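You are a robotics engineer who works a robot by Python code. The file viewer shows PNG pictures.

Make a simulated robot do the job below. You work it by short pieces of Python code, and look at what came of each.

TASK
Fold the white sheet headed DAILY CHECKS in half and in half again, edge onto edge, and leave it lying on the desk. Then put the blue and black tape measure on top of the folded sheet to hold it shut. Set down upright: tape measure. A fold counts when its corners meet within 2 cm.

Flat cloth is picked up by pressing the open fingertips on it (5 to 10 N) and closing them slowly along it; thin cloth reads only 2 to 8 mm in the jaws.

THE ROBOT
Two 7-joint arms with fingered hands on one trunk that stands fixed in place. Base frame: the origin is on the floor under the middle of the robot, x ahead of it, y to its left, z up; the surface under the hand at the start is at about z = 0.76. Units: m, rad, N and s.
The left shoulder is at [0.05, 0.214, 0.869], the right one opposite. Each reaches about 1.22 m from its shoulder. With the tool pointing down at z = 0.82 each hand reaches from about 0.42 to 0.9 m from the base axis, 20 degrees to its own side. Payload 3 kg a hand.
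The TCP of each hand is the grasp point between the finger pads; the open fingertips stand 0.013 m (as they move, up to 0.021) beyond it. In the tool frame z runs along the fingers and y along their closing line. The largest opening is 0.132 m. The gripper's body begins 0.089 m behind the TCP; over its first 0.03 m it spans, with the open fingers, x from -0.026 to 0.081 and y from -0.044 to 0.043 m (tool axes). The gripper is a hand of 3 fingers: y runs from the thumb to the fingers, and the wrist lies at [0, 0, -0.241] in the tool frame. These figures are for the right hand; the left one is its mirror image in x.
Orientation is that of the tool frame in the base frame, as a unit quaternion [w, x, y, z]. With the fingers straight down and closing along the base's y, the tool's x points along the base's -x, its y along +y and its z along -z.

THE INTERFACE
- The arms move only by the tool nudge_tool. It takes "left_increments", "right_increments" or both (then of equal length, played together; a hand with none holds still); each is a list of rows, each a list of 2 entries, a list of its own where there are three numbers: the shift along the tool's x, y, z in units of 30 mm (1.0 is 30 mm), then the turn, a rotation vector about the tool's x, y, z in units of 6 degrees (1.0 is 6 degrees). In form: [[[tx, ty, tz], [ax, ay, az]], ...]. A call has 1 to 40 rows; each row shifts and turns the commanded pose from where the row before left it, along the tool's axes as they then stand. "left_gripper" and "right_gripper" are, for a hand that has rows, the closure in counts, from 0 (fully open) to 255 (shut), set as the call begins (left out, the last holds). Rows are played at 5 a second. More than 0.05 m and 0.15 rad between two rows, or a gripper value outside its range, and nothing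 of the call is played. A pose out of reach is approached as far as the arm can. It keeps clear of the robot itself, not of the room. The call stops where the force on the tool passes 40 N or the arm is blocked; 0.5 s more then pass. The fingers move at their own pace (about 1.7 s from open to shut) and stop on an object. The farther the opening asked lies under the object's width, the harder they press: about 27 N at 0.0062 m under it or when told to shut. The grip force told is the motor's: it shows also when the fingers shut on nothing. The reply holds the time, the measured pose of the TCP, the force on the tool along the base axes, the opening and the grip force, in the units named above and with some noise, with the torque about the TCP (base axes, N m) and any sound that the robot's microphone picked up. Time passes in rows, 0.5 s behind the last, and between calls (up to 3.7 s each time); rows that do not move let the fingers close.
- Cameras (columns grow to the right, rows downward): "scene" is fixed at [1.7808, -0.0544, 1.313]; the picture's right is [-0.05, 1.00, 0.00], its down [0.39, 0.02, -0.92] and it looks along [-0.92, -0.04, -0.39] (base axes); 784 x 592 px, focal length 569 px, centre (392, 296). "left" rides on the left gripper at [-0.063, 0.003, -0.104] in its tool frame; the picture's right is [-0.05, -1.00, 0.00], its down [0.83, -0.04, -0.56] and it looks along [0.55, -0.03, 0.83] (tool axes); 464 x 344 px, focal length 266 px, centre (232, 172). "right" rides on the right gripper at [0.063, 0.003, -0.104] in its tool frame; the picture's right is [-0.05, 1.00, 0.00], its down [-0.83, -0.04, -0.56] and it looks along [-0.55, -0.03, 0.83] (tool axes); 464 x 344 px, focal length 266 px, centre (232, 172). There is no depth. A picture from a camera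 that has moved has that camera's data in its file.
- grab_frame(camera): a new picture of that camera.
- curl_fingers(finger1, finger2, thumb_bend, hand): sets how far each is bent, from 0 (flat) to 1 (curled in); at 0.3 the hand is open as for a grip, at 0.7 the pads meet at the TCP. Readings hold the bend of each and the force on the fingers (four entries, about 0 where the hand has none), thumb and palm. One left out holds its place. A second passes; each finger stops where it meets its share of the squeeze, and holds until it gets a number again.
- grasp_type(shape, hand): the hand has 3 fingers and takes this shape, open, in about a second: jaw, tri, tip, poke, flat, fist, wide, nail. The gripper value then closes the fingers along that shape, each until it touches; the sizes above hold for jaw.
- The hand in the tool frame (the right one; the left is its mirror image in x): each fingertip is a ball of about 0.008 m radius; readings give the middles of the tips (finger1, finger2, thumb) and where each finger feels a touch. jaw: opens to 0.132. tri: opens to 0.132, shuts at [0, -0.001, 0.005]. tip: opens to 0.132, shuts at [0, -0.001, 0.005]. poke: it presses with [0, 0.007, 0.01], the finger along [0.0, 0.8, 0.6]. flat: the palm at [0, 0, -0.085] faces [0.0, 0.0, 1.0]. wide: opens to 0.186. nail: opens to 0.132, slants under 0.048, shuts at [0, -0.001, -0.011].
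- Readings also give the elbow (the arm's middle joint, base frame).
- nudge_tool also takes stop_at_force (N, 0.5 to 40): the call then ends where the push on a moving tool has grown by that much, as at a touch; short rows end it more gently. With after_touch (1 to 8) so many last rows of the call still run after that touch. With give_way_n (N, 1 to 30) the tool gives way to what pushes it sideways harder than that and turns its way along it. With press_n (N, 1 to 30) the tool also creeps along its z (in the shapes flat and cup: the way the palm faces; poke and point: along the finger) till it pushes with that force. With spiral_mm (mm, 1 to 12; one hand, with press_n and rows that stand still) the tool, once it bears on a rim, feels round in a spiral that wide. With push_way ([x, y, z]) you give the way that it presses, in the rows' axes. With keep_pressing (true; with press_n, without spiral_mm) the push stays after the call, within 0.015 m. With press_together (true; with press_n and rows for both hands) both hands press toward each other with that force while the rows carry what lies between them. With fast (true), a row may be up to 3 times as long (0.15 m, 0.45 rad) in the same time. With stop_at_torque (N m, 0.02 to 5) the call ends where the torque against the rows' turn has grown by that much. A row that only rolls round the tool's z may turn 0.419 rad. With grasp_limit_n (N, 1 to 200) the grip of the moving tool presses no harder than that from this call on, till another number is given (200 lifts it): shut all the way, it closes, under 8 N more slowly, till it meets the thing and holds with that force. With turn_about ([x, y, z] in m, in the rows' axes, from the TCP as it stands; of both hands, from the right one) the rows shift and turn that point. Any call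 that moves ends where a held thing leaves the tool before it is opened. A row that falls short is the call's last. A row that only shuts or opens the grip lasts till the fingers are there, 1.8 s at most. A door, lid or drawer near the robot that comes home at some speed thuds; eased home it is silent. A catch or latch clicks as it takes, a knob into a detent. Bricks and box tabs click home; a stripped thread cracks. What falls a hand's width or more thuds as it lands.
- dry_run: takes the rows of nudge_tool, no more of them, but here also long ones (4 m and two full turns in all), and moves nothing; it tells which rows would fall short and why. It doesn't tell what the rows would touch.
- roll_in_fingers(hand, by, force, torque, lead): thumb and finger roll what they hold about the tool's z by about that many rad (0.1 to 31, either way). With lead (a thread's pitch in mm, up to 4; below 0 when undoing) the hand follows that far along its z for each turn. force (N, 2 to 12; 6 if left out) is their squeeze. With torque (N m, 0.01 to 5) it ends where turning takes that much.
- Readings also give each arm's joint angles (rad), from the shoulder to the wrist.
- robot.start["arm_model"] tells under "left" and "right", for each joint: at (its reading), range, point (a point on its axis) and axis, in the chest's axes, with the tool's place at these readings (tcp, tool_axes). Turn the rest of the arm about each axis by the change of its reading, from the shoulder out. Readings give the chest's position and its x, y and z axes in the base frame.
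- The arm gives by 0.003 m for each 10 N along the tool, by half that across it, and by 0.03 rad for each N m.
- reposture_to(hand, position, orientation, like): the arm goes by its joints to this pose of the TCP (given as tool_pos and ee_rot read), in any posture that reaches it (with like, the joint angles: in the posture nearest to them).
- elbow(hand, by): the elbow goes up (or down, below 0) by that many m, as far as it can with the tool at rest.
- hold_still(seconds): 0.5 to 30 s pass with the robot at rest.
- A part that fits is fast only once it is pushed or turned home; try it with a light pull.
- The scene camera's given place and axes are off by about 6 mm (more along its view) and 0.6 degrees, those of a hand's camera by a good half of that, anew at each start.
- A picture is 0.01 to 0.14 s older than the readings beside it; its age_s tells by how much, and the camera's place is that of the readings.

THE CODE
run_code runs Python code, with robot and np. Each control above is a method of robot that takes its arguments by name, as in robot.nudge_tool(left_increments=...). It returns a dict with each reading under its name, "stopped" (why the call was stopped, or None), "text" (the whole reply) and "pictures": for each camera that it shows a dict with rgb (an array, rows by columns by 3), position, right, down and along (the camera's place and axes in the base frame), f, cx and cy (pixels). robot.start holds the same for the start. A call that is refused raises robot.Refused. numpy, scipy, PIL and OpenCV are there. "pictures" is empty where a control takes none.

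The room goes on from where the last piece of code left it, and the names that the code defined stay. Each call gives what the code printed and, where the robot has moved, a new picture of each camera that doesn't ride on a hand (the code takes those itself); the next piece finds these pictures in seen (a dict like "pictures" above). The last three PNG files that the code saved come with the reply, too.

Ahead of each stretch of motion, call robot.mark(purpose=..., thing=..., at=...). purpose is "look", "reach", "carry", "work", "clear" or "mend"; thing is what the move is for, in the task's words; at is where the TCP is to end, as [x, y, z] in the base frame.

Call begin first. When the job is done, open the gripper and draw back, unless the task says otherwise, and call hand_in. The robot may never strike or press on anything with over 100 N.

Request:
begin()

```text
The code runs in /workdir/runs/start0.
t: 0.0
left_tool_pos: [0.7524, 0.1423, 0.9302]
left_ee_rot: [0.0, 0.062, 0.998, 0.0]
left_wrist_force: [-0.1, 0.3, 0.6]
left_wrist_torque: [0.02, -0.04, 0.01]
left_grip_width: 0.1319
left_grasp_force: 0.1
left_shape: jaw
left_bend: [0.3, 0.3, 0.3]
left_finger forces: [0.1, 0.0, 0.0, 0.0, 0.1, 0.0]
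left_fingertips: [[-0.0121, 0.0746, 0.0052], [0.012, 0.0744, 0.0048], [-0.0003, -0.0746, 0.0037]]
left_joint angles: [-0.089, 0.311, -0.009, 0.176, 0.01, 0.503, 1.55]
left_elbow: [0.5132, 0.1679, 1.2851]
right_tool_pos: [0.7437, -0.4559, 0.9381]
right_ee_rot: [0.0, 0.061, 0.998, -0.001]
right_wrist_force: [1.3, -0.1, 0.2]
right_wrist_torque: [0.02, -0.01, 0.0]
right_grip_width: 0.1321
right_grasp_force: 0.0
right_shape: jaw
right_bend: [0.3, 0.3, 0.3]
right_finger forces: [0.1, 0.1, 0.1, 0.0, 0.0, 0.0]
right_fingertips: [[0.0129, 0.0737, 0.006], [-0.012, 0.074, 0.0055], [0.0007, -0.0753, 0.0041]]
right_joint angles: [0.384, 0.349, -0.031, 0.11, 0.031, 0.553, -1.773]
right_elbow: [0.5101, -0.3774, 1.2657]
chest position: [-0.0005, 0.0003, 0.9541]
chest axes: [[1.0, 0.0, 0.0], [0.0, 1.0, 0.0], [0.0, 0.0, 1.0]]
at 0 s; pictures: scene
```

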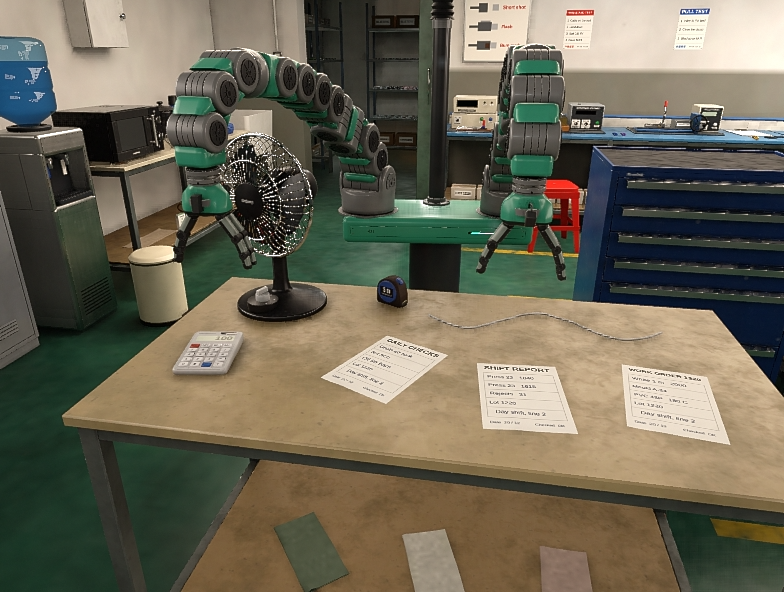

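```python
from PIL import Image
import cv2, json
print(robot.start.keys())
print(robot.start['text'])
print(robot.start['arm_model'])
P={}
for c in ['scene','left','right']:
    r=robot.grab_frame(camera=c)
    p=r['pictures'][c]; P[c]=p
    print(c,{k:v for k,v in p.items() if k!='rgb'})
im=Image.fromarray(P['scene']['rgb']); im.crop((290,250,490,420)).resize((1200,1020),Image.BICUBIC).save('s.png')
for c in ['left','right']:
    Image.fromarray(P[c]['rgb']).resize((928,688),Image.BICUBIC).save(c+'.png')
```

```text
dict_keys(['stopped', 'text', 't', 'left_tool_pos', 'left_ee_rot', 'left_wrist_force', 'left_wrist_torque', 'left_grip_width', 'left_grasp_force', 'left_shape', 'left_bend', 'left_finger forces', 'left_fingertips', 'left_joint angles', 'left_elbow', 'right_tool_pos', 'right_ee_rot', 'right_wrist_force', 'right_wrist_torque', 'right_grip_width', 'right_grasp_force', 'right_shape', 'right_bend', 'right_finger forces', 'right_fingertips', 'right_joint angles', 'right_elbow', 'chest position', 'chest axes', 'pictures', 'arm_model'])
t: 0.0
left_tool_pos: [0.7524, 0.1423, 0.9302]
left_ee_rot: [0.0, 0.062, 0.998, 0.0]
left_wrist_force: [-0.1, 0.3, 0.6]
left_wrist_torque: [0.02, -0.04, 0.01]
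left_grip_width: 0.1319
left_grasp_force: 0.1
left_shape: jaw
left_bend: [0.3, 0.3, 0.3]
left_finger forces: [0.1, 0.0, 0.0, 0.0, 0.1, 0.0]
left_fingertips: [[-0.0121, 0.0746, 0.0052], [0.012, 0.0744, 0.0048], [-0.0003, -0.0746, 0.0037]]
left_joint angles: [-0.089, 0.311, -0.009, 0.176, 0.01, 0.503, 1.55]
left_elbow: [0.5132, 0.1679, 1.2851]
right_tool_pos: [0.7437, -0.4559, 0.9381]
right_ee_rot: [0.0, 0.061, 0.998, -0.001]
right_wrist_force: [1.3, -0.1, 0.2]
right_wrist_torque: [0.02, -0.01, 0.0]
right_grip_width: 0.1321
right_grasp_force: 0.0
right_shape: jaw
right_bend: [0.3, 0.3, 0.3]
right_finger forces: [0.1, 0.1, 0.1, 0.0, 0.0, 0.0]
right_fingertips: [[0.0129, 0.0737, 0.006], [-0.012, 0.074, 0.0055], [0.0007, -0.0753, 0.0041]]
right_joint angles: [0.384, 0.349, -0.031, 0.11, 0.031, 0.553, -1.773]
right_elbow: [0.5101, -0.3774, 1.2657]
chest position: [-0.0005, 0.0003, 0.9541]
chest axes: [[1.0, 0.0, 0.0], [0.0, 1.0, 0.0], [0.0, 0.0, 1.0]]
{'left': {'at': [-0.08919, 0.3098, -0.00838, 0.17575, 0.01012, 0.50283, 1.54933], 'range': [[-2.46091, 2.46091], [-0.41888, 0.64577], [-0.62832, 0.62832], [-0.29671, 0.64577], [-2.86234, 2.86234], [-0.68068, 0.68068], [-3.00197, 3.00197]], 'point': [[0.05, 0.2138, -0.085], [0.1168, 0.2078, 0.1338], [0.2377, 0.1963, 0.2245], [0.5124, 0.1669, 0.334], [0.5877, 0.1592, 0.3293], [0.7526, 0.1424, 0.2183], [0.7526, 0.1424, 0.1583]], 'axis': [[0.0, 0.0, 1.0], [0.2671, 2.9881, 0.0], [-1.1917, 0.1065, 1.6027], [0.4096, 3.9788, 0.0401], [-0.9929, 0.1016, 0.062], [0.3054, 2.9844, 0.0], [-0.0001, 0.0, 1.0]], 'slides': [False, False, False, False, False, False, False], 'tcp': [0.7526, 0.1424, -0.023], 'tool_axes': [[-0.9924, 0.1231, -0.0001], [0.1231, 0.9924, 0.0], [0.0001, 0.0, -1.0]]}, 'right': {'at': [0.38345, 0.34837, -0.03142, 0.10943, 0.03194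, 0.55275, -1.77413], 'range': [[-2.46091, 2.46091], [-0.41888, 0.64577], [-0.62832, 0.62832], [-0.29671, 0.64577], [-2.86234, 2.86234], [-0.68068, 0.68068], [-3.00197, 3.00197]], 'point': [[0.05, -0.2137, -0.085], [0.1191, -0.2416, 0.1293], [0.2415, -0.2884, 0.2054], [0.5088, -0.3762, 0.3115], [0.5803, -0.4004, 0.3181], [0.7439, -0.4557, 0.2253], [0.7439, -0.4557, 0.1653]], 'axis': [[0.0, 0.0, -1.0], [1.1223, 2.7822, 0.0], [0.931, -0.3756, -1.7298], [1.2921, 3.7835, -0.126], [0.9436, -0.3194, 0.087], [0.9616, 2.8417, 0.0011], [-0.0001, 0.0004, -1.0]], 'slides': [False, False, False, False, False, False, False], 'tcp': [0.7439, -0.4556, -0.0161], 'tool_axes': [[-0.9924, 0.1227, 0.0002], [0.1227, 0.9924, 0.0004], [-0.0001, 0.0004, -1.0]]}}
scene {'position': array([ 1.7808, -0.0544,  1.313 ]), 'right': array([-0.0487,  0.9988,  0.    ]), 'down': array([ 0.3936,  0.0192, -0.9191]), 'along': array([-0.918 , -0.0448, -0.394 ]), 'f': 569.2, 'cx': 392.0, 'cy': 296.0, 'age_s': 0.09}
left {'position': array([0.8164, 0.138 , 1.0349]), 'right': array([-7.090e-02, -9.975e-01, -9.000e-04]), 'down': array([-0.8302,  0.0585,  0.5545]), 'along': array([-0.5531,  0.0401, -0.8322]), 'f': 265.9, 'cx': 232.0, 'cy': 172.0, 'age_s': 0.023}
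right {'position': array([ 0.6805, -0.4442,  1.0425]), 'right': array([ 0.1738,  0.9848, -0.0028]), 'down': array([ 0.8191, -0.1429,  0.5555]), 'along': array([ 0.5466, -0.0989, -0.8315]), 'f': 265.9, 'cx': 232.0, 'cy': 172.0, 'age_s': 0.04}
at 0 s; pictures: s.png, left.png, right.png
```

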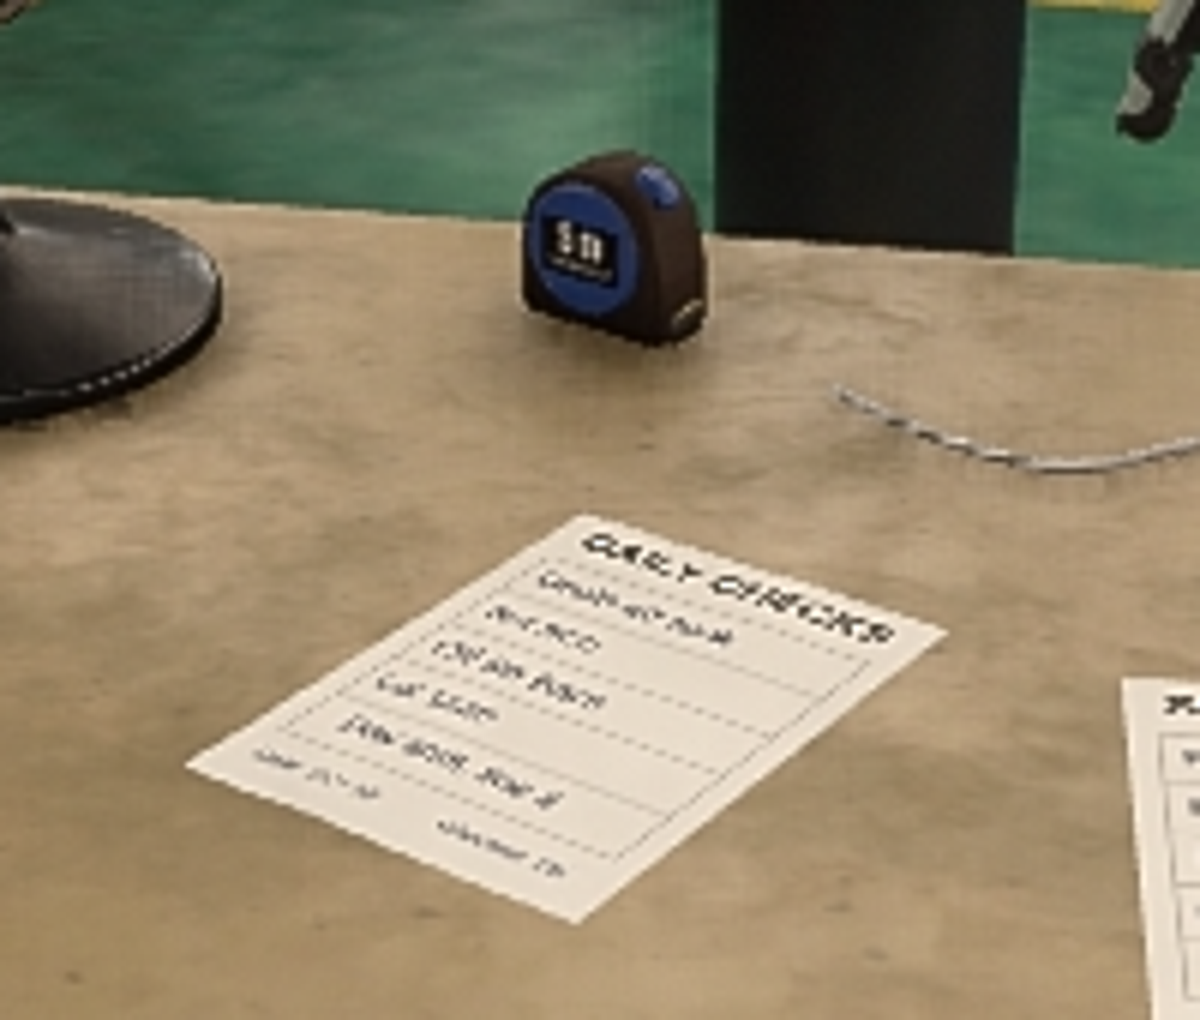

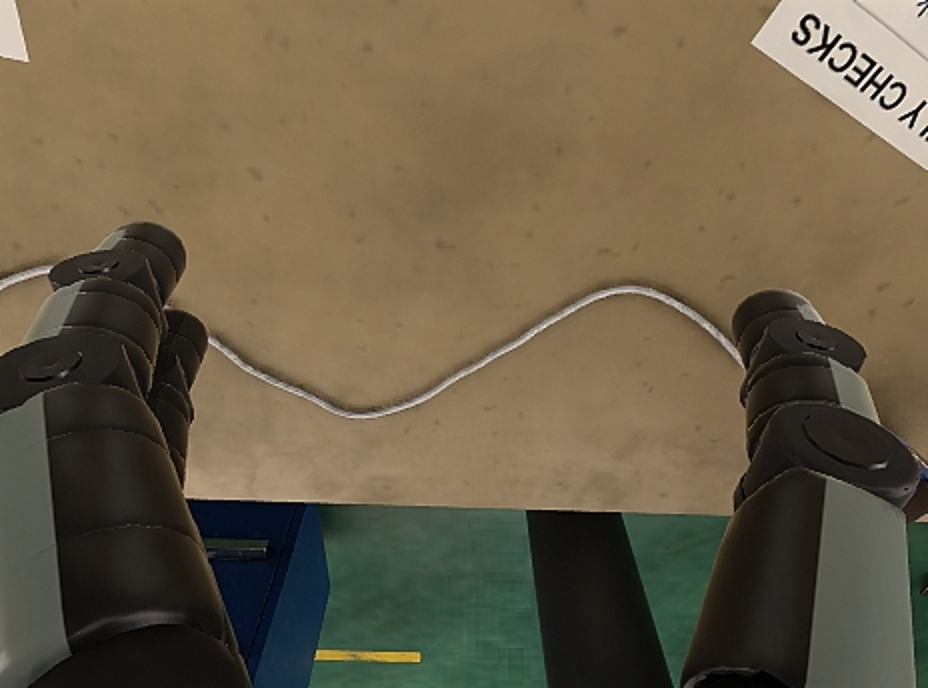

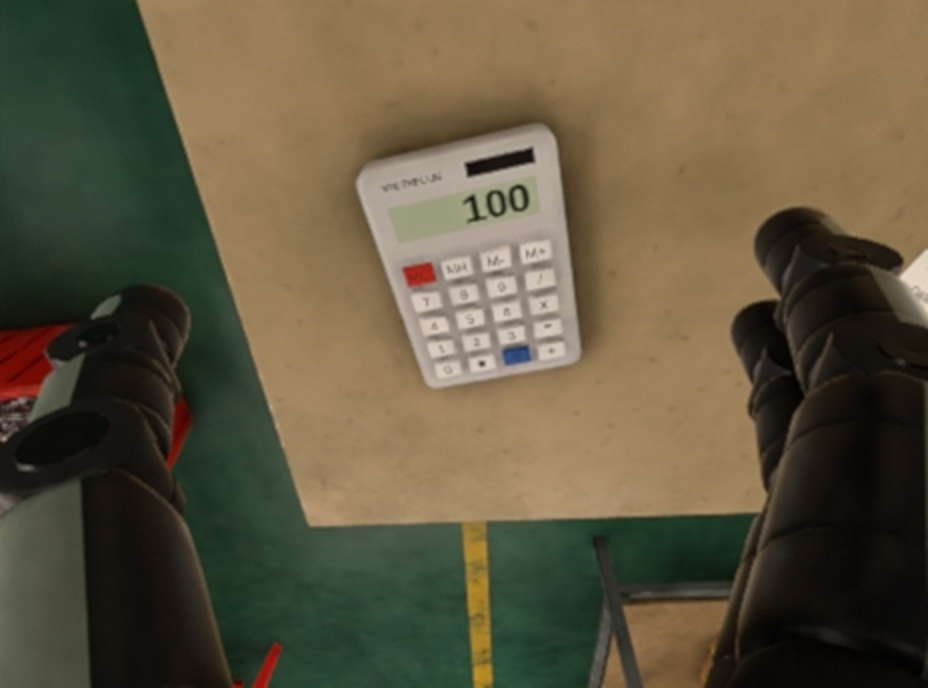

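```python
def ray(p,u,v):
    d=np.array(p['along'])+np.array(p['right'])*(u-p['cx'])/p['f']+np.array(p['down'])*(v-p['cy'])/p['f']
    return d/np.linalg.norm(d)
def onz(p,u,v,z=0.76):
    d=ray(p,u,v); o=np.array(p['position']); return o+d*(z-o[2])/d[2]
def proj(p,X):
    d=np.array(X)-np.array(p['position']); a=d@p['along']
    return np.array([p['cx']+p['f']*(d@p['right'])/a,p['cy']+p['f']*(d@p['down'])/a])
np.set_printoptions(precision=4,suppress=True)
S=P['scene']
cs=[(583,513),(949,631),(577,924),(185,766)]
C=[onz(S,290+u/6,250+v/6) for u,v in cs]
for i in range(4): print(C[i], np.linalg.norm(C[i]-C[(i+1)%4]))
print('left cam', onz(P['left'],752/2,42/2), onz(P['left'],28/2,62/2))
for n,(u,v) in dict(tape1=(290+525/6,250+308/6),tape2=(290+660/6,250+346/6),tape3=(290+706/6,250+325/6),cord=(429,315),shift1=(477,363),shift2=(555,366),shift3=(578,434),shift4=(483,429),wo1=(622,365),t1=(63,416),t2=(232,277),t3=(712,310),t4=(784,500),fanL=(237,302),fanR=(327,298),fanF=(282,321),calc1=(243,333),calc2=(228,377)).items():
    print(n,onz(S,u,v))
print(onz(P['right'],308/2,526/2), onz(P['right'],926/2,250/2))
Image.fromarray(S['rgb']).crop((140,20,620,460)).resize((1440,1320),Image.BICUBIC).save('s.png')
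```

```text
[ 0.7054 -0.1172  0.76  ] 0.14861710023189215
[0.7846 0.0086 0.76  ] 0.20932847720126208
[ 0.9608 -0.1044  0.76  ] 0.14863103980420408
[ 0.8812 -0.2299  0.76  ] 0.20893080112449577
left cam [0.7876 0.0102 0.76  ] [0.803 0.34  0.76 ]
tape1 [ 0.5267 -0.1506  0.76  ]
tape2 [ 0.561  -0.0951  0.76  ]
tape3 [ 0.5399 -0.0775  0.76  ]
cord [ 0.5984 -0.0274  0.76  ]
shift1 [0.8129 0.063  0.76  ]
shift2 [0.8172 0.2113 0.76  ]
shift3 [1.0291 0.2022 0.76  ]
shift4 [1.0234 0.054  0.76  ]
wo1 [0.807  0.3407 0.76  ]
t1 [ 1.0217 -0.6359  0.76  ]
t2 [ 0.3844 -0.5509  0.76  ]
t3 [0.5388 0.6321 0.76  ]
t4 [1.1612 0.4424 0.76  ]
fanL [ 0.5471 -0.4881  0.76  ]
fanR [ 0.5125 -0.2755  0.76  ]
fanF [ 0.6461 -0.3561  0.76  ]
calc1 [ 0.7087 -0.4261  0.76  ]
calc2 [ 0.8873 -0.402   0.76  ]
[ 1.0227 -0.6368  0.76  ] [ 0.848  -0.2072  0.76  ]
at 0 s; pictures: s.png
```

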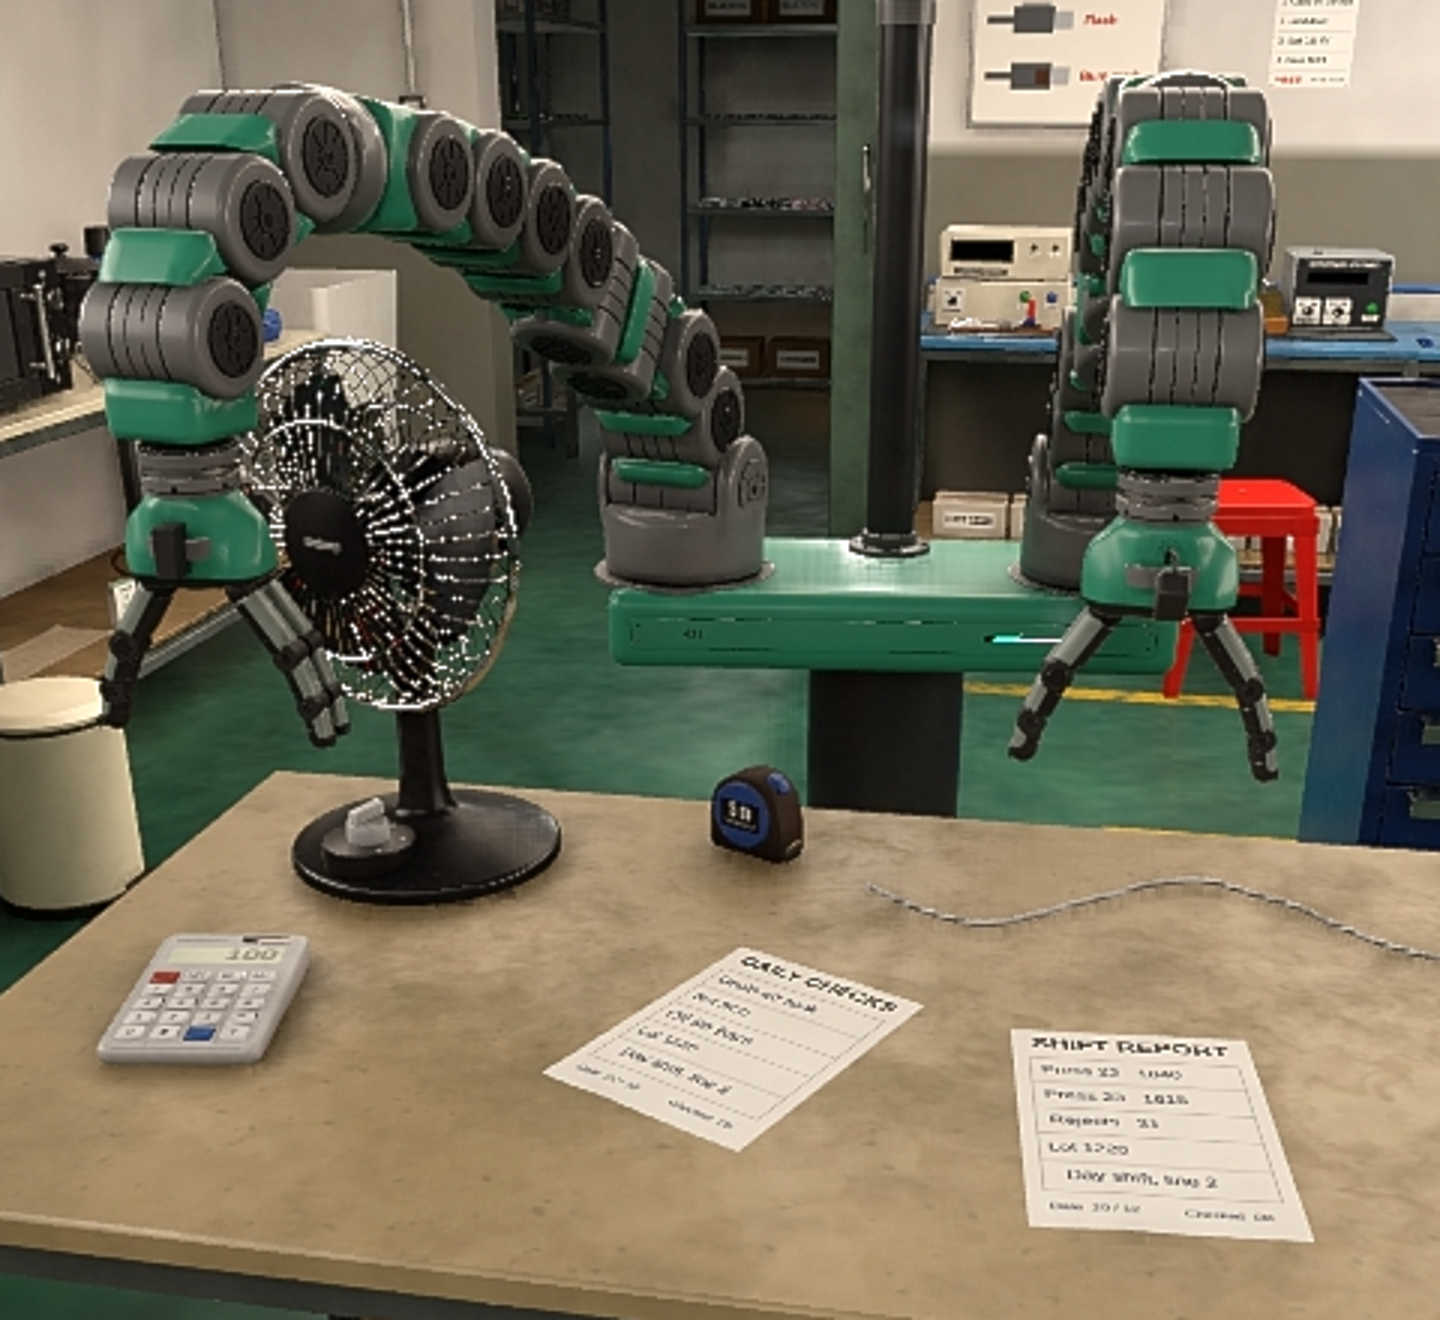

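```python
from scipy.spatial.transform import Rotation as Rot, Slerp
def q2R(q): return Rot.from_quat([q[1],q[2],q[3],q[0]]).as_matrix()
def R2q(R):
    q=Rot.from_matrix(R).as_quat(); return [q[3],q[0],q[1],q[2]]
last=robot.start
def meas(h,r=None):
    r=r or last
    return np.array(r[h+'_tool_pos'],float), q2R(r[h+'_ee_rot'])
def down(yang,tilt=0,tdir=0):
    # tool y at heading yang (deg); then z leaned by tilt (deg) toward heading tdir
    a=np.radians(yang); y=np.array([np.cos(a),np.sin(a),0]); z=np.array([0,0,-1.]); R=np.c_[np.cross(y,z),y,z]
    b=np.radians(tdir); d=np.array([np.cos(b),np.sin(b),0]); ax=np.cross(z,d)
    return Rot.from_rotvec(ax*np.radians(tilt)).as_matrix()@R
def rows_of(p,R,poses):
    out=[]
    for p2,R2 in poses:
        t=R.T@(np.array(p2)-p)/0.03; a=Rot.from_matrix(R.T@R2).as_rotvec()/np.radians(6)
        out.append([[float(x) for x in t],[float(x) for x in a]]); p,R=np.array(p2),R2
    return out
def dry(h,poses):
    p,R=meas(h)
    r=robot.dry_run(**{h+'_increments':rows_of(p,R,poses)})
    return r['text']
C=np.array(C); cen=C.mean(0)
u=(C[2]+C[3]-C[0]-C[1]); u/=np.linalg.norm(u); v=(C[1]+C[2]-C[0]-C[3]); v/=np.linalg.norm(v)
print(cen,u,v,np.degrees(np.arctan2(u[1],u[0])),np.degrees(np.arctan2(v[1],v[0])))
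print('L',dry('left',[(cen+[0,0,0.08],down(147.4)),(cen+[0,0,0.012],down(147.4))]))
print('R',dry('right',[(cen+[0,0,0.18],down(147.4)),(cen+[0,0,0.012],down(147.4))]))
```

```text
[ 0.833  -0.1107  0.76  ] [ 0.8418 -0.5398  0.    ] [0.5343 0.8453 0.    ] -32.668253563964214 57.70675257278129
L left hand would fall short: row 1, 2 (row 1: joint 6 at its end (1 is at the shoulder); short by 0.083 m and 0.332 rad; no clear posture reaches the last pose from here; it does with the tool turned by [-0.14, -0.227, 0.0] rad about the base axes)
left fingertips at the last pose, as now bent (base frame): [[0.778, -0.061, 0.768], [0.765, -0.081, 0.768], [0.897, -0.151, 0.769]]
R right hand would fall short: row 1 (row 1: joint 6 at its end (1 is at the shoulder); short by 0.033 m and 0.105 rad; another posture of the arm reaches the last pose)
right fingertips at the last pose, as now bent (base frame): [[0.765, -0.08, 0.767], [0.778, -0.06, 0.768], [0.897, -0.151, 0.768]]
at 0 s; pictures: scene
```

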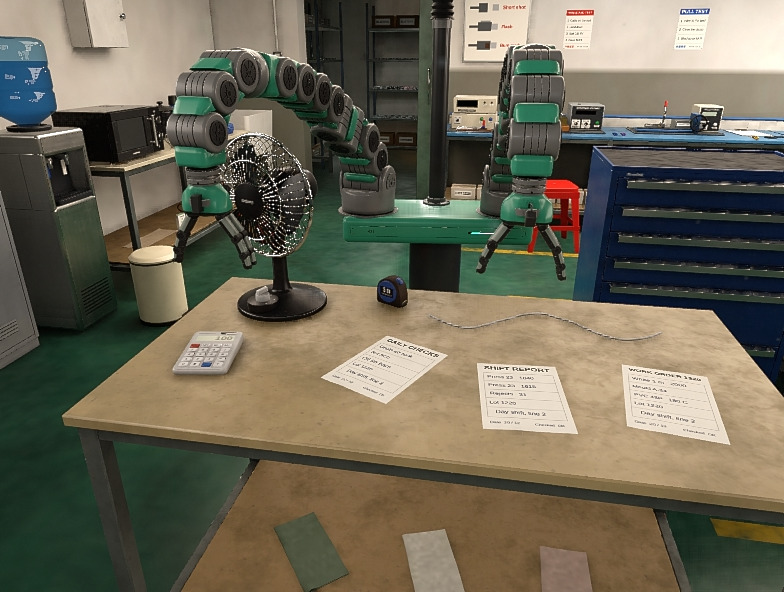

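```python
shL=np.array([0.05,0.214,0]); shR=np.array([0.05,-0.214,0])
def ok(h,p,R):
    t=dry(h,[(p,R)]); return 'short' not in t.split('\n')[0], t.split('\n')[0]
for h,sh,d in [('left',shL,np.array([0.923,-0.383,0])),('right',shR,np.array([0.991,0.132,0]))]:
    for z in [0.772,0.80,0.85,0.90]:
        lo,hi=0.70,0.88
        for i in range(5):
            m=(lo+hi)/2
            if ok(h,sh+d*m+[0,0,z],down(147.4))[0]: lo=m
            else: hi=m
        print(h,z,round(lo,3))
print(ok('right',cen+[0,0,0.012],down(147.4)))
print(ok('right',cen+[0,0,0.012],down(-32.6)))
Image.fromarray(S['rgb']).crop((200,110,350,330)).resize((900,1320),Image.BICUBIC).save('s.png')
```

```text
left 0.772 0.812
left 0.8 0.807
left 0.85 0.801
left 0.9 0.79
right 0.772 0.812
right 0.8 0.807
right 0.85 0.801
right 0.9 0.79
(True, 'every row is in reach')
(True, 'every row is in reach')
at 0 s; pictures: scene, s.png
```

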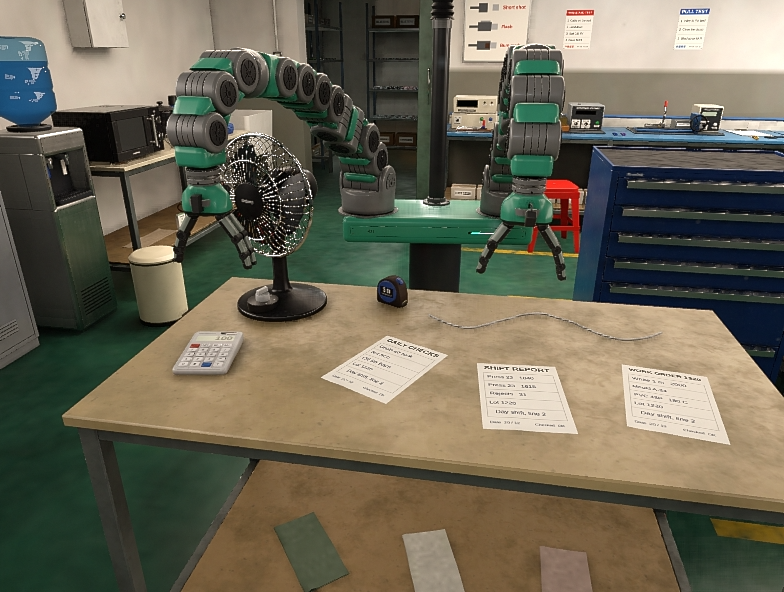

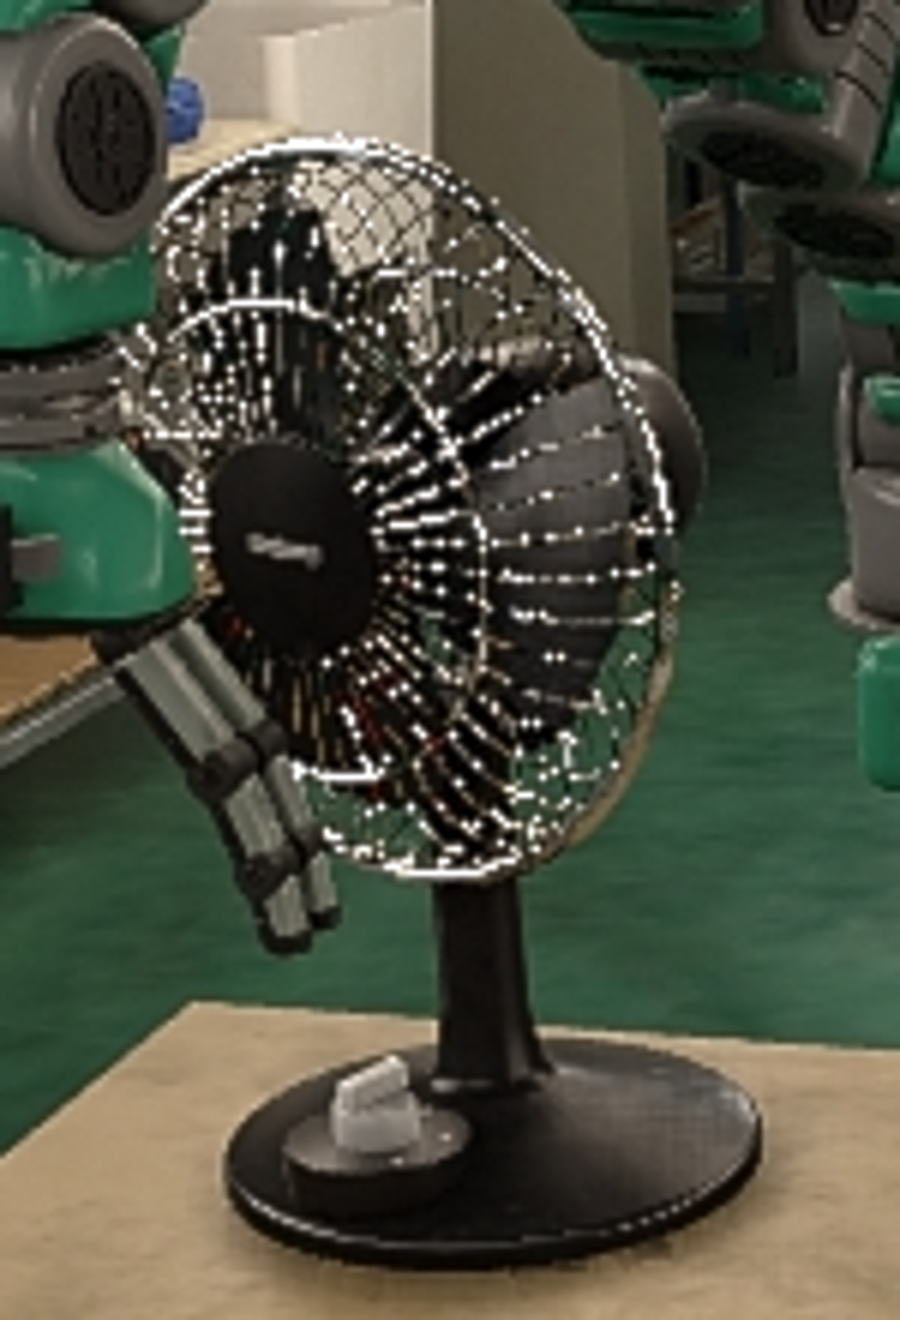

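```python
from scipy.optimize import least_squares
AM=robot.start['arm_model']; chest=np.array([0,0,0.9541])
def fk(h,q):
    m=AM[h]; R=np.eye(3); t=np.zeros(3); pts=[]
    for i in range(7):
        p=R@np.array(m['point'][i])+t; a=R@np.array(m['axis'][i]); pts.append(p+chest)
        Ri=Rot.from_rotvec(a*(q[i]-m['at'][i])).as_matrix()
        R=Ri@R; t=Ri@(t-p)+p
    return R@np.array(m['tcp'])+t+chest, R@np.array(m['tool_axes']).T, np.array(pts)
def ik(h,p,R,q0=None):
    q0=np.array(q0 if q0 is not None else last[h+'_joint angles']); rg=np.array(AM[h]['range'])
    def f(q):
        a,b,_=fk(h,q); return np.r_[(a-p)*10,Rot.from_matrix(b.T@R).as_rotvec(),0.02*q[2]]
    s=least_squares(f,np.clip(q0,rg[:,0]+1e-4,rg[:,1]-1e-4),bounds=(rg[:,0],rg[:,1])); return s.x,s.cost
for r_,z in [(0.735,0.938),(0.755,0.938),(0.77,0.938),(0.79,0.84),(0.79,0.775)]:
    q,c=ik('right',shR+np.array([r_,0,z]),down(70)); print(r_,z,q,round(c,5)); print(fk('right',q)[2][2:6,[0,2]].ravel())
def onx(p,u_,v_,x):
    d=ray(p,u_,v_); o=np.array(p['position']); return o+d*(x-o[0])/d[0]
print('fan top',onx(S,256,133,0.57),'side',onx(S,312,208,0.65),onx(S,312,208,0.68),'bottom',onx(S,274,256,0.57),'motor',onx(S,317,186,0.46), 'post',onz(S,281,290,0.78))
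```

```text
0.735 0.938 [ 0.0036  0.3485 -0.      0.1098 -0.0001  0.5524 -1.2254] 0.0
[0.2556 1.1595 0.5368 1.2658 0.6123 1.2723 0.785  1.1794]
0.755 0.938 [ 0.0035  0.3717 -0.      0.0635 -0.0001  0.5909 -1.2253] 0.0
[0.2605 1.1501 0.5485 1.2366 0.6228 1.2518 0.805  1.1794]
0.77 0.938 [ 0.0034  0.3959 -0.      0.0153 -0.0001  0.631  -1.2252] 0.0
[0.265  1.1401 0.5585 1.2055 0.6304 1.2295 0.82   1.1794]
0.79 0.84 [ 0.0107  0.4882 -0.0051 -0.0781  0.0011  0.661  -1.2219] 3e-05
[0.2752 1.0995 0.5754 1.0821 0.6446 1.1129 0.8381 1.0814]
0.79 0.775 [ 0.0108  0.5186 -0.0052 -0.0781  0.0001  0.6269 -1.2221] 0.00018
[0.276  1.0857 0.5734 1.0411 0.6451 1.0655 0.835  1.0164]
fan top [ 0.57   -0.3977  1.1576] side [ 0.65   -0.2733  1.0199] [ 0.68   -0.2675  1.0277] bottom [ 0.57   -0.3821  0.8867] motor [ 0.46   -0.2953  1.0236] post [ 0.515  -0.3869  0.78  ]
at 0 s; pictures: none, as the robot has not moved
```

```python
from scipy.interpolate import CubicSpline, PchipInterpolator
cmd={h:meas(h) for h in ['left','right']}
def show(r,hs=('left','right')):
    print('t',r['t'],'stopped',r['stopped'])
    for h in hs:
        print(h,'pos',r[h+'_tool_pos'],'F',r[h+'_wrist_force'],'T',r[h+'_wrist_torque'],'w',r[h+'_grip_width'],'g',r[h+'_grasp_force'],'ff',r[h+'_finger forces'])
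        p,R=meas(h,r); print('  tips',(p+np.array(r[h+'_fingertips'])@R.T).round(4).tolist(),'bend',r[h+'_bend'])
def path(start,ways,n,ease=True):
    # smooth path through waypoints [(p,R),...], n rows
    ps=np.array([start[0]]+[w[0] for w in ways]); Rs=Rot.from_matrix([start[1]]+[w[1] for w in ways])
    d=[max(np.linalg.norm(ps[i+1]-ps[i]),0.3*(Rs[i].inv()*Rs[i+1]).magnitude(),1e-5) for i in range(len(ps)-1)]
    s=np.r_[0,np.cumsum(d)]; s/=s[-1]
    f=PchipInterpolator(s,ps); sl=Slerp(s,Rs); t=np.arange(1,n+1)/n
    if ease: t=0.4*t+0.6*(3*t**2-2*t**3)
    t=np.clip(t,0,1)
    return [(f(x),sl(x).as_matrix()) for x in t]
def go(left=None,right=None,**kw):
    global last
    a={}
    for h,ps in (('left',left),('right',right)):
        if ps: a[h+'_increments']=rows_of(*cmd[h],ps)
    r=robot.nudge_tool(**a,**kw); last=r
    for h,ps in (('left',left),('right',right)):
        if ps: cmd[h]=meas(h,r) if (r['stopped'] or 'press_n' in kw) else (np.array(ps[-1][0]),ps[-1][1])
    show(r,[h for h,ps in (('left',left),('right',right)) if ps]); return r
def snap(c,name=None,k=2,box=None):
    p=robot.grab_frame(camera=c)['pictures'][c]; im=Image.fromarray(p['rgb'])
    if box: im=im.crop(box)
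    im.resize((im.width*k,im.height*k),Image.BICUBIC).save((name or c)+'.png'); return p
def pol(sh,r_,hd,z): return sh+np.array([r_*np.cos(np.radians(hd)),r_*np.sin(np.radians(hd)),z])
hov=cen+[0,0,0.085]
ways=[(pol(shR,0.742,-12,0.95),down(78)),(pol(shR,0.748,-2,0.945),down(69)),(pol(shR,0.77,5,0.905),down(61)),(hov,down(57.5))]
ps=path(cmd['right'],ways,16)
print(dry('right',ps))
robot.mark(purpose='reach',thing='white sheet headed DAILY CHECKS',at=hov.tolist())
r=go(right=ps,right_gripper=170)
print(r['text'])
pr=snap('right')
```

```text
every row is in reach
right fingertips at the last pose, as now bent (base frame): [[0.863, -0.042, 0.841], [0.884, -0.054, 0.841], [0.793, -0.174, 0.841]]
t 3.7 stopped None
right pos [0.833, -0.1105, 0.8455] F [0.0, 0.1, 0.2] T [-0.01, -0.02, 0.01] w 0.0441 g 0.0 ff [0.0, 0.1, 0.0, 0.0, 0.0, 0.0]
  tips [[0.8387, -0.0787, 0.8403], [0.8596, -0.0919, 0.8406], [0.8155, -0.1368, 0.842]] bend [0.57, 0.57, 0.57]
t: 3.7
left_tool_pos: [0.7524, 0.1423, 0.9302]
left_ee_rot: [0.0, 0.062, 0.998, 0.0]
left_wrist_force: [0.0, -0.7, -0.2]
left_wrist_torque: [0.0, 0.01, 0.0]
left_grip_width: 0.1319
left_grasp_force: 0.1
left_shape: jaw
left_bend: [0.3, 0.3, 0.3]
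left_finger forces: [0.1, 0.0, 0.0, 0.0, 0.0, 0.0]
left_fingertips: [[-0.0121, 0.0746, 0.0052], [0.012, 0.0744, 0.0048], [-0.0003, -0.0746, 0.0037]]
left_joint angles: [-0.089, 0.311, -0.009, 0.176, 0.01, 0.503, 1.55]
left_elbow: [0.5132, 0.1679, 1.2851]
right_tool_pos: [0.833, -0.1105, 0.8455]
right_ee_rot: [-0.001, 0.28, 0.96, 0.001]
right_wrist_force: [0.0, 0.1, 0.2]
right_wrist_torque: [-0.01, -0.02, 0.01]
right_grip_width: 0.0441
right_grasp_force: 0.0
right_shape: jaw
right_bend: [0.57, 0.57, 0.57]
right_finger forces: [0.0, 0.1, 0.0, 0.0, 0.0, 0.0]
right_fingertips: [[0.0123, 0.0299, 0.0053], [-0.0124, 0.03, 0.0049], [0.0006, -0.0316, 0.0035]]
right_joint angles: [0.026, 0.473, -0.105, -0.021, 0.035, 0.602, -0.813]
right_elbow: [0.5878, -0.1576, 1.1448]
right joints allow a turn about the tool's z of: [3.84, -2.094]
chest position: [-0.0005, 0.0003, 0.9541]
chest axes: [[1.0, 0.0, 0.0], [0.0, 1.0, 0.0], [0.0, 0.0, 1.0]]
at 4 s; pictures: scene, right.png
```

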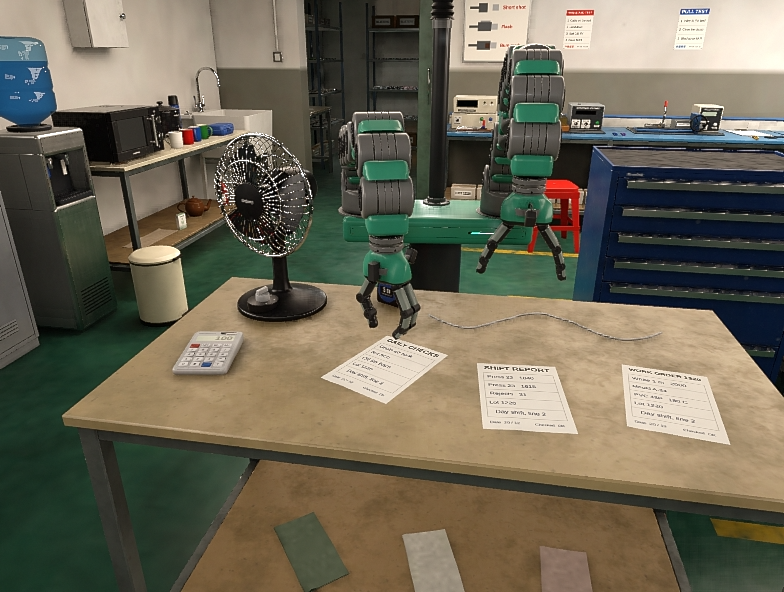

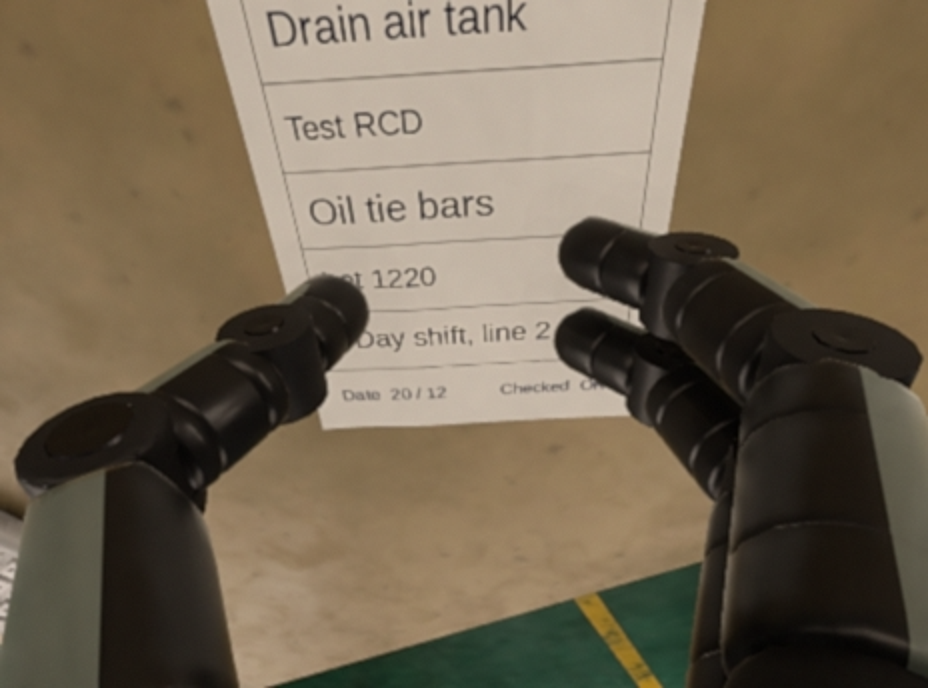

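```python
def loc(X): d=np.array(X)-cen; return np.array([d@u,d@v])*1000
def edge_pts(p,rows,lo,hi,sign):
    g=p['rgb'][:,:,2].astype(float); out=[]
    for y in rows:
        s=cv2.GaussianBlur(g[y-1:y+2,lo:hi],(3,3),0)[1]; d=np.gradient(s)*sign; i=int(np.argmax(d[1:-1]))+1
        off=0.5*(d[i-1]-d[i+1])/(d[i-1]-2*d[i]+d[i+1]); out.append((lo+i+off+0.5,y+0.5))
    return out
for y in [5,40,80,120]:
    x=int(104+y*0.27); a=edge_pts(pr,[y],x-8,x+8,1)[0]; x=int(353-y*0.16); b=edge_pts(pr,[min(y,105)],x-8,x+8,-1)[0]
    print(y,loc(onz(pr,*a)),loc(onz(pr,*b)))
print('corner',loc(onz(pr,323/2,430/2)),loc(onz(pr,630/2,416/2)))
p,R=meas('right')
im=cv2.resize(pr['rgb'],None,fx=2,fy=2,interpolation=cv2.INTER_CUBIC)
for t in last['right_fingertips']:
    X=p+R@np.array(t); q=proj(pr,X)*2; rad=0.008/((X-pr['position'])@pr['along'])*pr['f']*2
    cv2.circle(im,tuple(int(round(x)) for x in q),int(rad),(0,255,0),1)
for c in C: cv2.circle(im,tuple(int(round(x)) for x in proj(pr,c)*2),4,(255,0,0),1)
Image.fromarray(im).save('right.png')
ps_=snap('scene',k=6,box=(310,230,460,410))
im=cv2.resize(ps_['rgb'][230:410,310:460],None,fx=6,fy=6,interpolation=cv2.INTER_CUBIC)
for t in last['right_fingertips']:
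    X=p+R@np.array(t); q=(proj(ps_,X)-[310,230])*6; rad=0.008/((X-ps_['position'])@ps_['along'])*ps_['f']*6
    cv2.circle(im,tuple(int(round(x)) for x in q),int(rad),(0,255,0),1)
Image.fromarray(im).save('scene.png')
```

```text
5 [-61.8947 -71.6789] [-54.2299  75.8949]
40 [-42.979  -71.6832] [-35.3197  75.756 ]
80 [-18.0775 -71.7136] [-10.4188  75.6762]
120 [ 11.216  -71.7487] [ 7.3069 75.6914]
corner [106.3328 -72.0957] [105.0886  71.823 ]
at 4 s; pictures: right.png, scene.png
```

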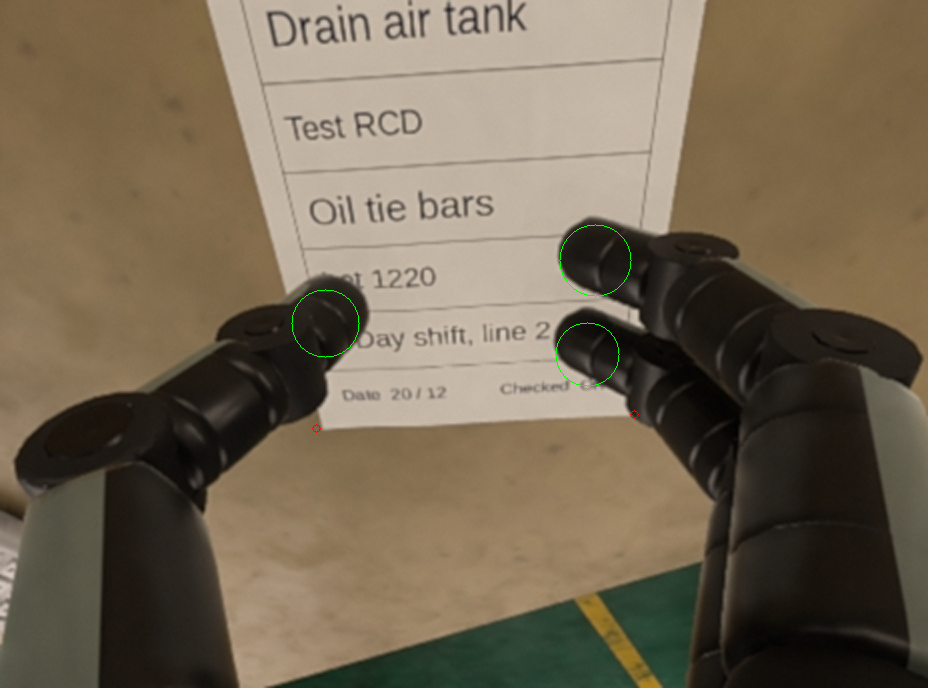

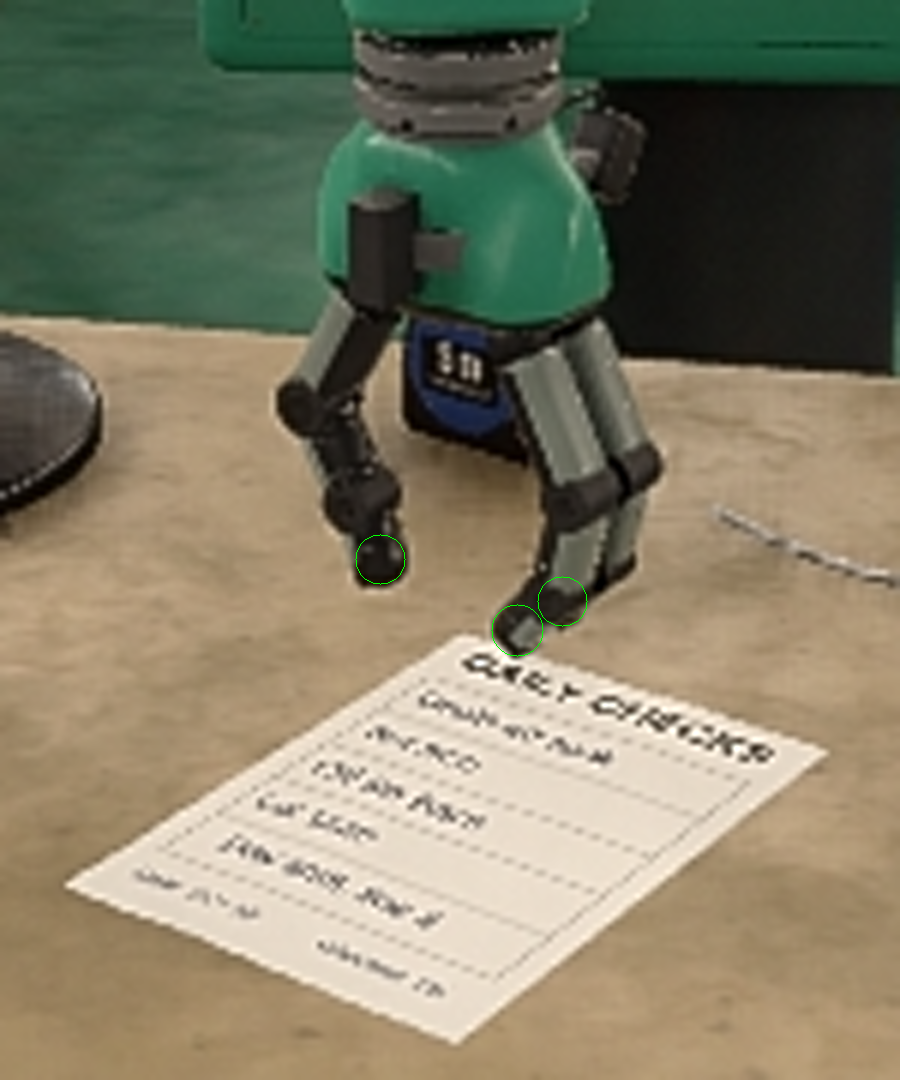

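```python
R1=down(57.7,1.3,57.7); c1=cen+v*0.002
robot.mark(purpose='reach',thing='white sheet headed DAILY CHECKS',at=(c1+[0,0,0.013]).tolist())
r=go(right=path(cmd['right'],[(c1+[0,0,0.023],R1)],6))
r=go(right=path(cmd['right'],[(c1+[0,0,0.006],R1)],9,ease=False),stop_at_force=4)
print(r['text'])
pr=snap('right')
```

```text
t 5.3 stopped None
right pos [0.8341, -0.1093, 0.7826] F [0.4, -0.2, -0.1] T [0.0, -0.03, 0.04] w 0.0441 g 0.0 ff [0.0, 0.0, 0.1, 0.0, 0.0, 0.1]
  tips [[0.8399, -0.0774, 0.778], [0.8608, -0.0906, 0.7783], [0.8166, -0.1355, 0.7784]] bend [0.57, 0.57, 0.57]
t 7.2 stopped stopped in row 7 (right hand): the force on the tool changed by as much as was asked; the commanded pose now lies on the row's line, as far along as the tool got
right pos [0.8352, -0.1087, 0.7748] F [-0.3, 1.2, 0.4] T [-0.05, 0.04, 0.0] w 0.0445 g 0.1 ff [0.0, 0.1, 0.0, 0.0, 0.1, 0.0]
  tips [[0.841, -0.0768, 0.7701], [0.8619, -0.09, 0.7704], [0.8177, -0.1349, 0.7707]] bend [0.57, 0.57, 0.56]
t: 7.2
left_tool_pos: [0.7524, 0.1423, 0.9302]
left_ee_rot: [0.0, 0.062, 0.998, 0.0]
left_wrist_force: [-0.4, 0.6, -0.3]
left_wrist_torque: [0.01, 0.0, 0.0]
left_grip_width: 0.1319
left_grasp_force: 0.1
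left_shape: jaw
left_bend: [0.3, 0.3, 0.3]
left_finger forces: [0.0, 0.0, 0.0, 0.0, 0.0, 0.1]
left_fingertips: [[-0.0121, 0.0746, 0.0052], [0.012, 0.0744, 0.0048], [-0.0003, -0.0746, 0.0037]]
left_joint angles: [-0.089, 0.311, -0.009, 0.176, 0.01, 0.503, 1.55]
left_elbow: [0.5132, 0.1679, 1.2851]
right_tool_pos: [0.8352, -0.1087, 0.7748]
right_ee_rot: [0.001, 0.281, 0.96, 0.01]
right_wrist_force: [-0.3, 1.2, 0.4]
right_wrist_torque: [-0.05, 0.04, 0.0]
right_grip_width: 0.0445
right_grasp_force: 0.1
right_shape: jaw
right_bend: [0.57, 0.57, 0.56]
right_finger forces: [0.0, 0.1, 0.0, 0.0, 0.1, 0.0]
right_fingertips: [[0.0123, 0.0299, 0.0053], [-0.0124, 0.03, 0.0049], [0.0006, -0.0316, 0.0035]]
right_joint angles: [0.045, 0.469, -0.117, 0.038, 0.054, 0.518, -0.819]
right_elbow: [0.5918, -0.1627, 1.1211]
right joints allow a turn about the tool's z of: [4.014, -2.269]
chest position: [-0.0005, 0.0003, 0.9541]
chest axes: [[1.0, 0.0, 0.0], [0.0, 1.0, 0.0], [0.0, 0.0, 1.0]]
stopped in row 7 (right hand): the force on the tool changed by as much as was asked; the commanded pose now lies on the row's line, as far along as the tool got
at 7 s; pictures: scene, right.png
```

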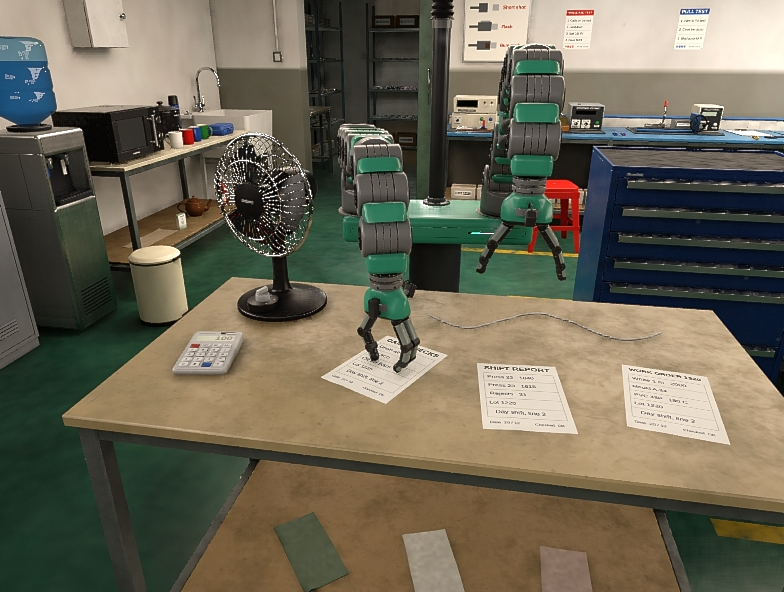

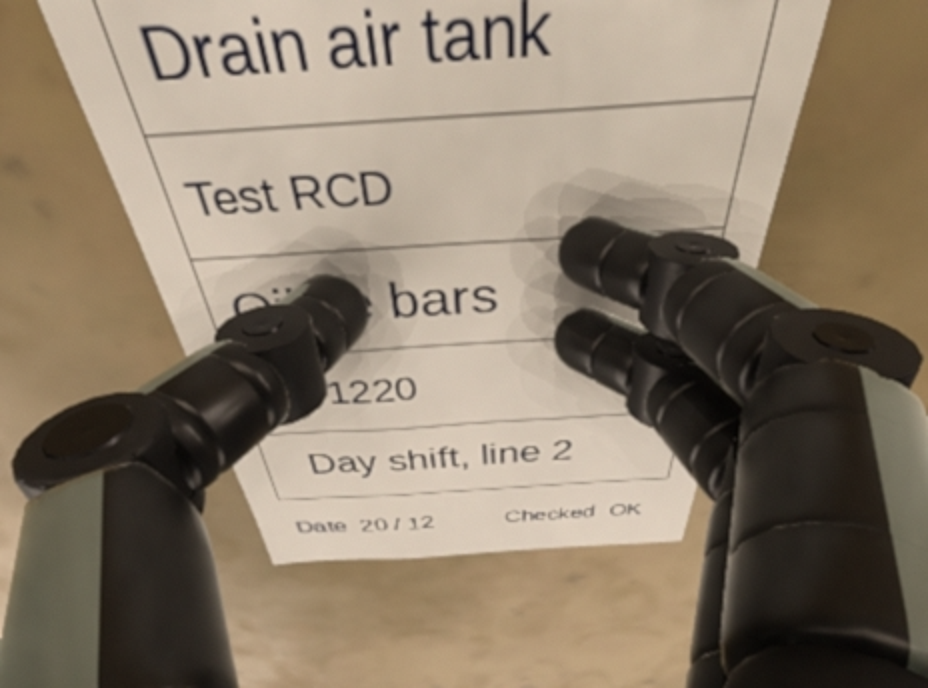

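```python
robot.mark(purpose='work',thing='white sheet headed DAILY CHECKS',at=(c1+[0,0,0.012]).tolist())
r=go(right=[cmd['right']]*4,press_n=7,keep_pressing=True)
r=go(right=[cmd['right']]*4,press_n=7,keep_pressing=True,right_gripper=210,grasp_limit_n=7.5)
print(r['text'].split('chest axes')[1])
pr=snap('right'); ps_=snap('scene',k=6,box=(300,290,470,420))
```

```text
t 8.5 stopped None
right pos [0.8354, -0.1087, 0.7746] F [-0.7, 0.8, 6.9] T [-0.2, 0.16, -0.02] w 0.0445 g 0.0 ff [0.0, 0.1, 0.0, 0.0, 2.5, 0.0]
  tips [[0.8412, -0.0768, 0.7698], [0.8621, -0.0901, 0.7702], [0.8179, -0.1349, 0.7706]] bend [0.57, 0.57, 0.57]
t 9.8 stopped None
right pos [0.835, -0.1079, 0.7736] F [-0.4, 0.1, 3.5] T [0.05, 0.01, 0.02] w 0.0242 g 7.4 ff [0.1, 0.1, 0.1, 0.0, 0.0, 0.0]
  tips [[0.8339, -0.0882, 0.77], [0.8543, -0.1004, 0.7688], [0.8268, -0.1208, 0.7716]] bend [0.65, 0.65, 0.63]
: [[1.0, 0.0001, 0.0], [-0.0001, 1.0, 0.0], [0.0, 0.0, 1.0]]
at 10 s; pictures: scene, right.png, scene.png
```

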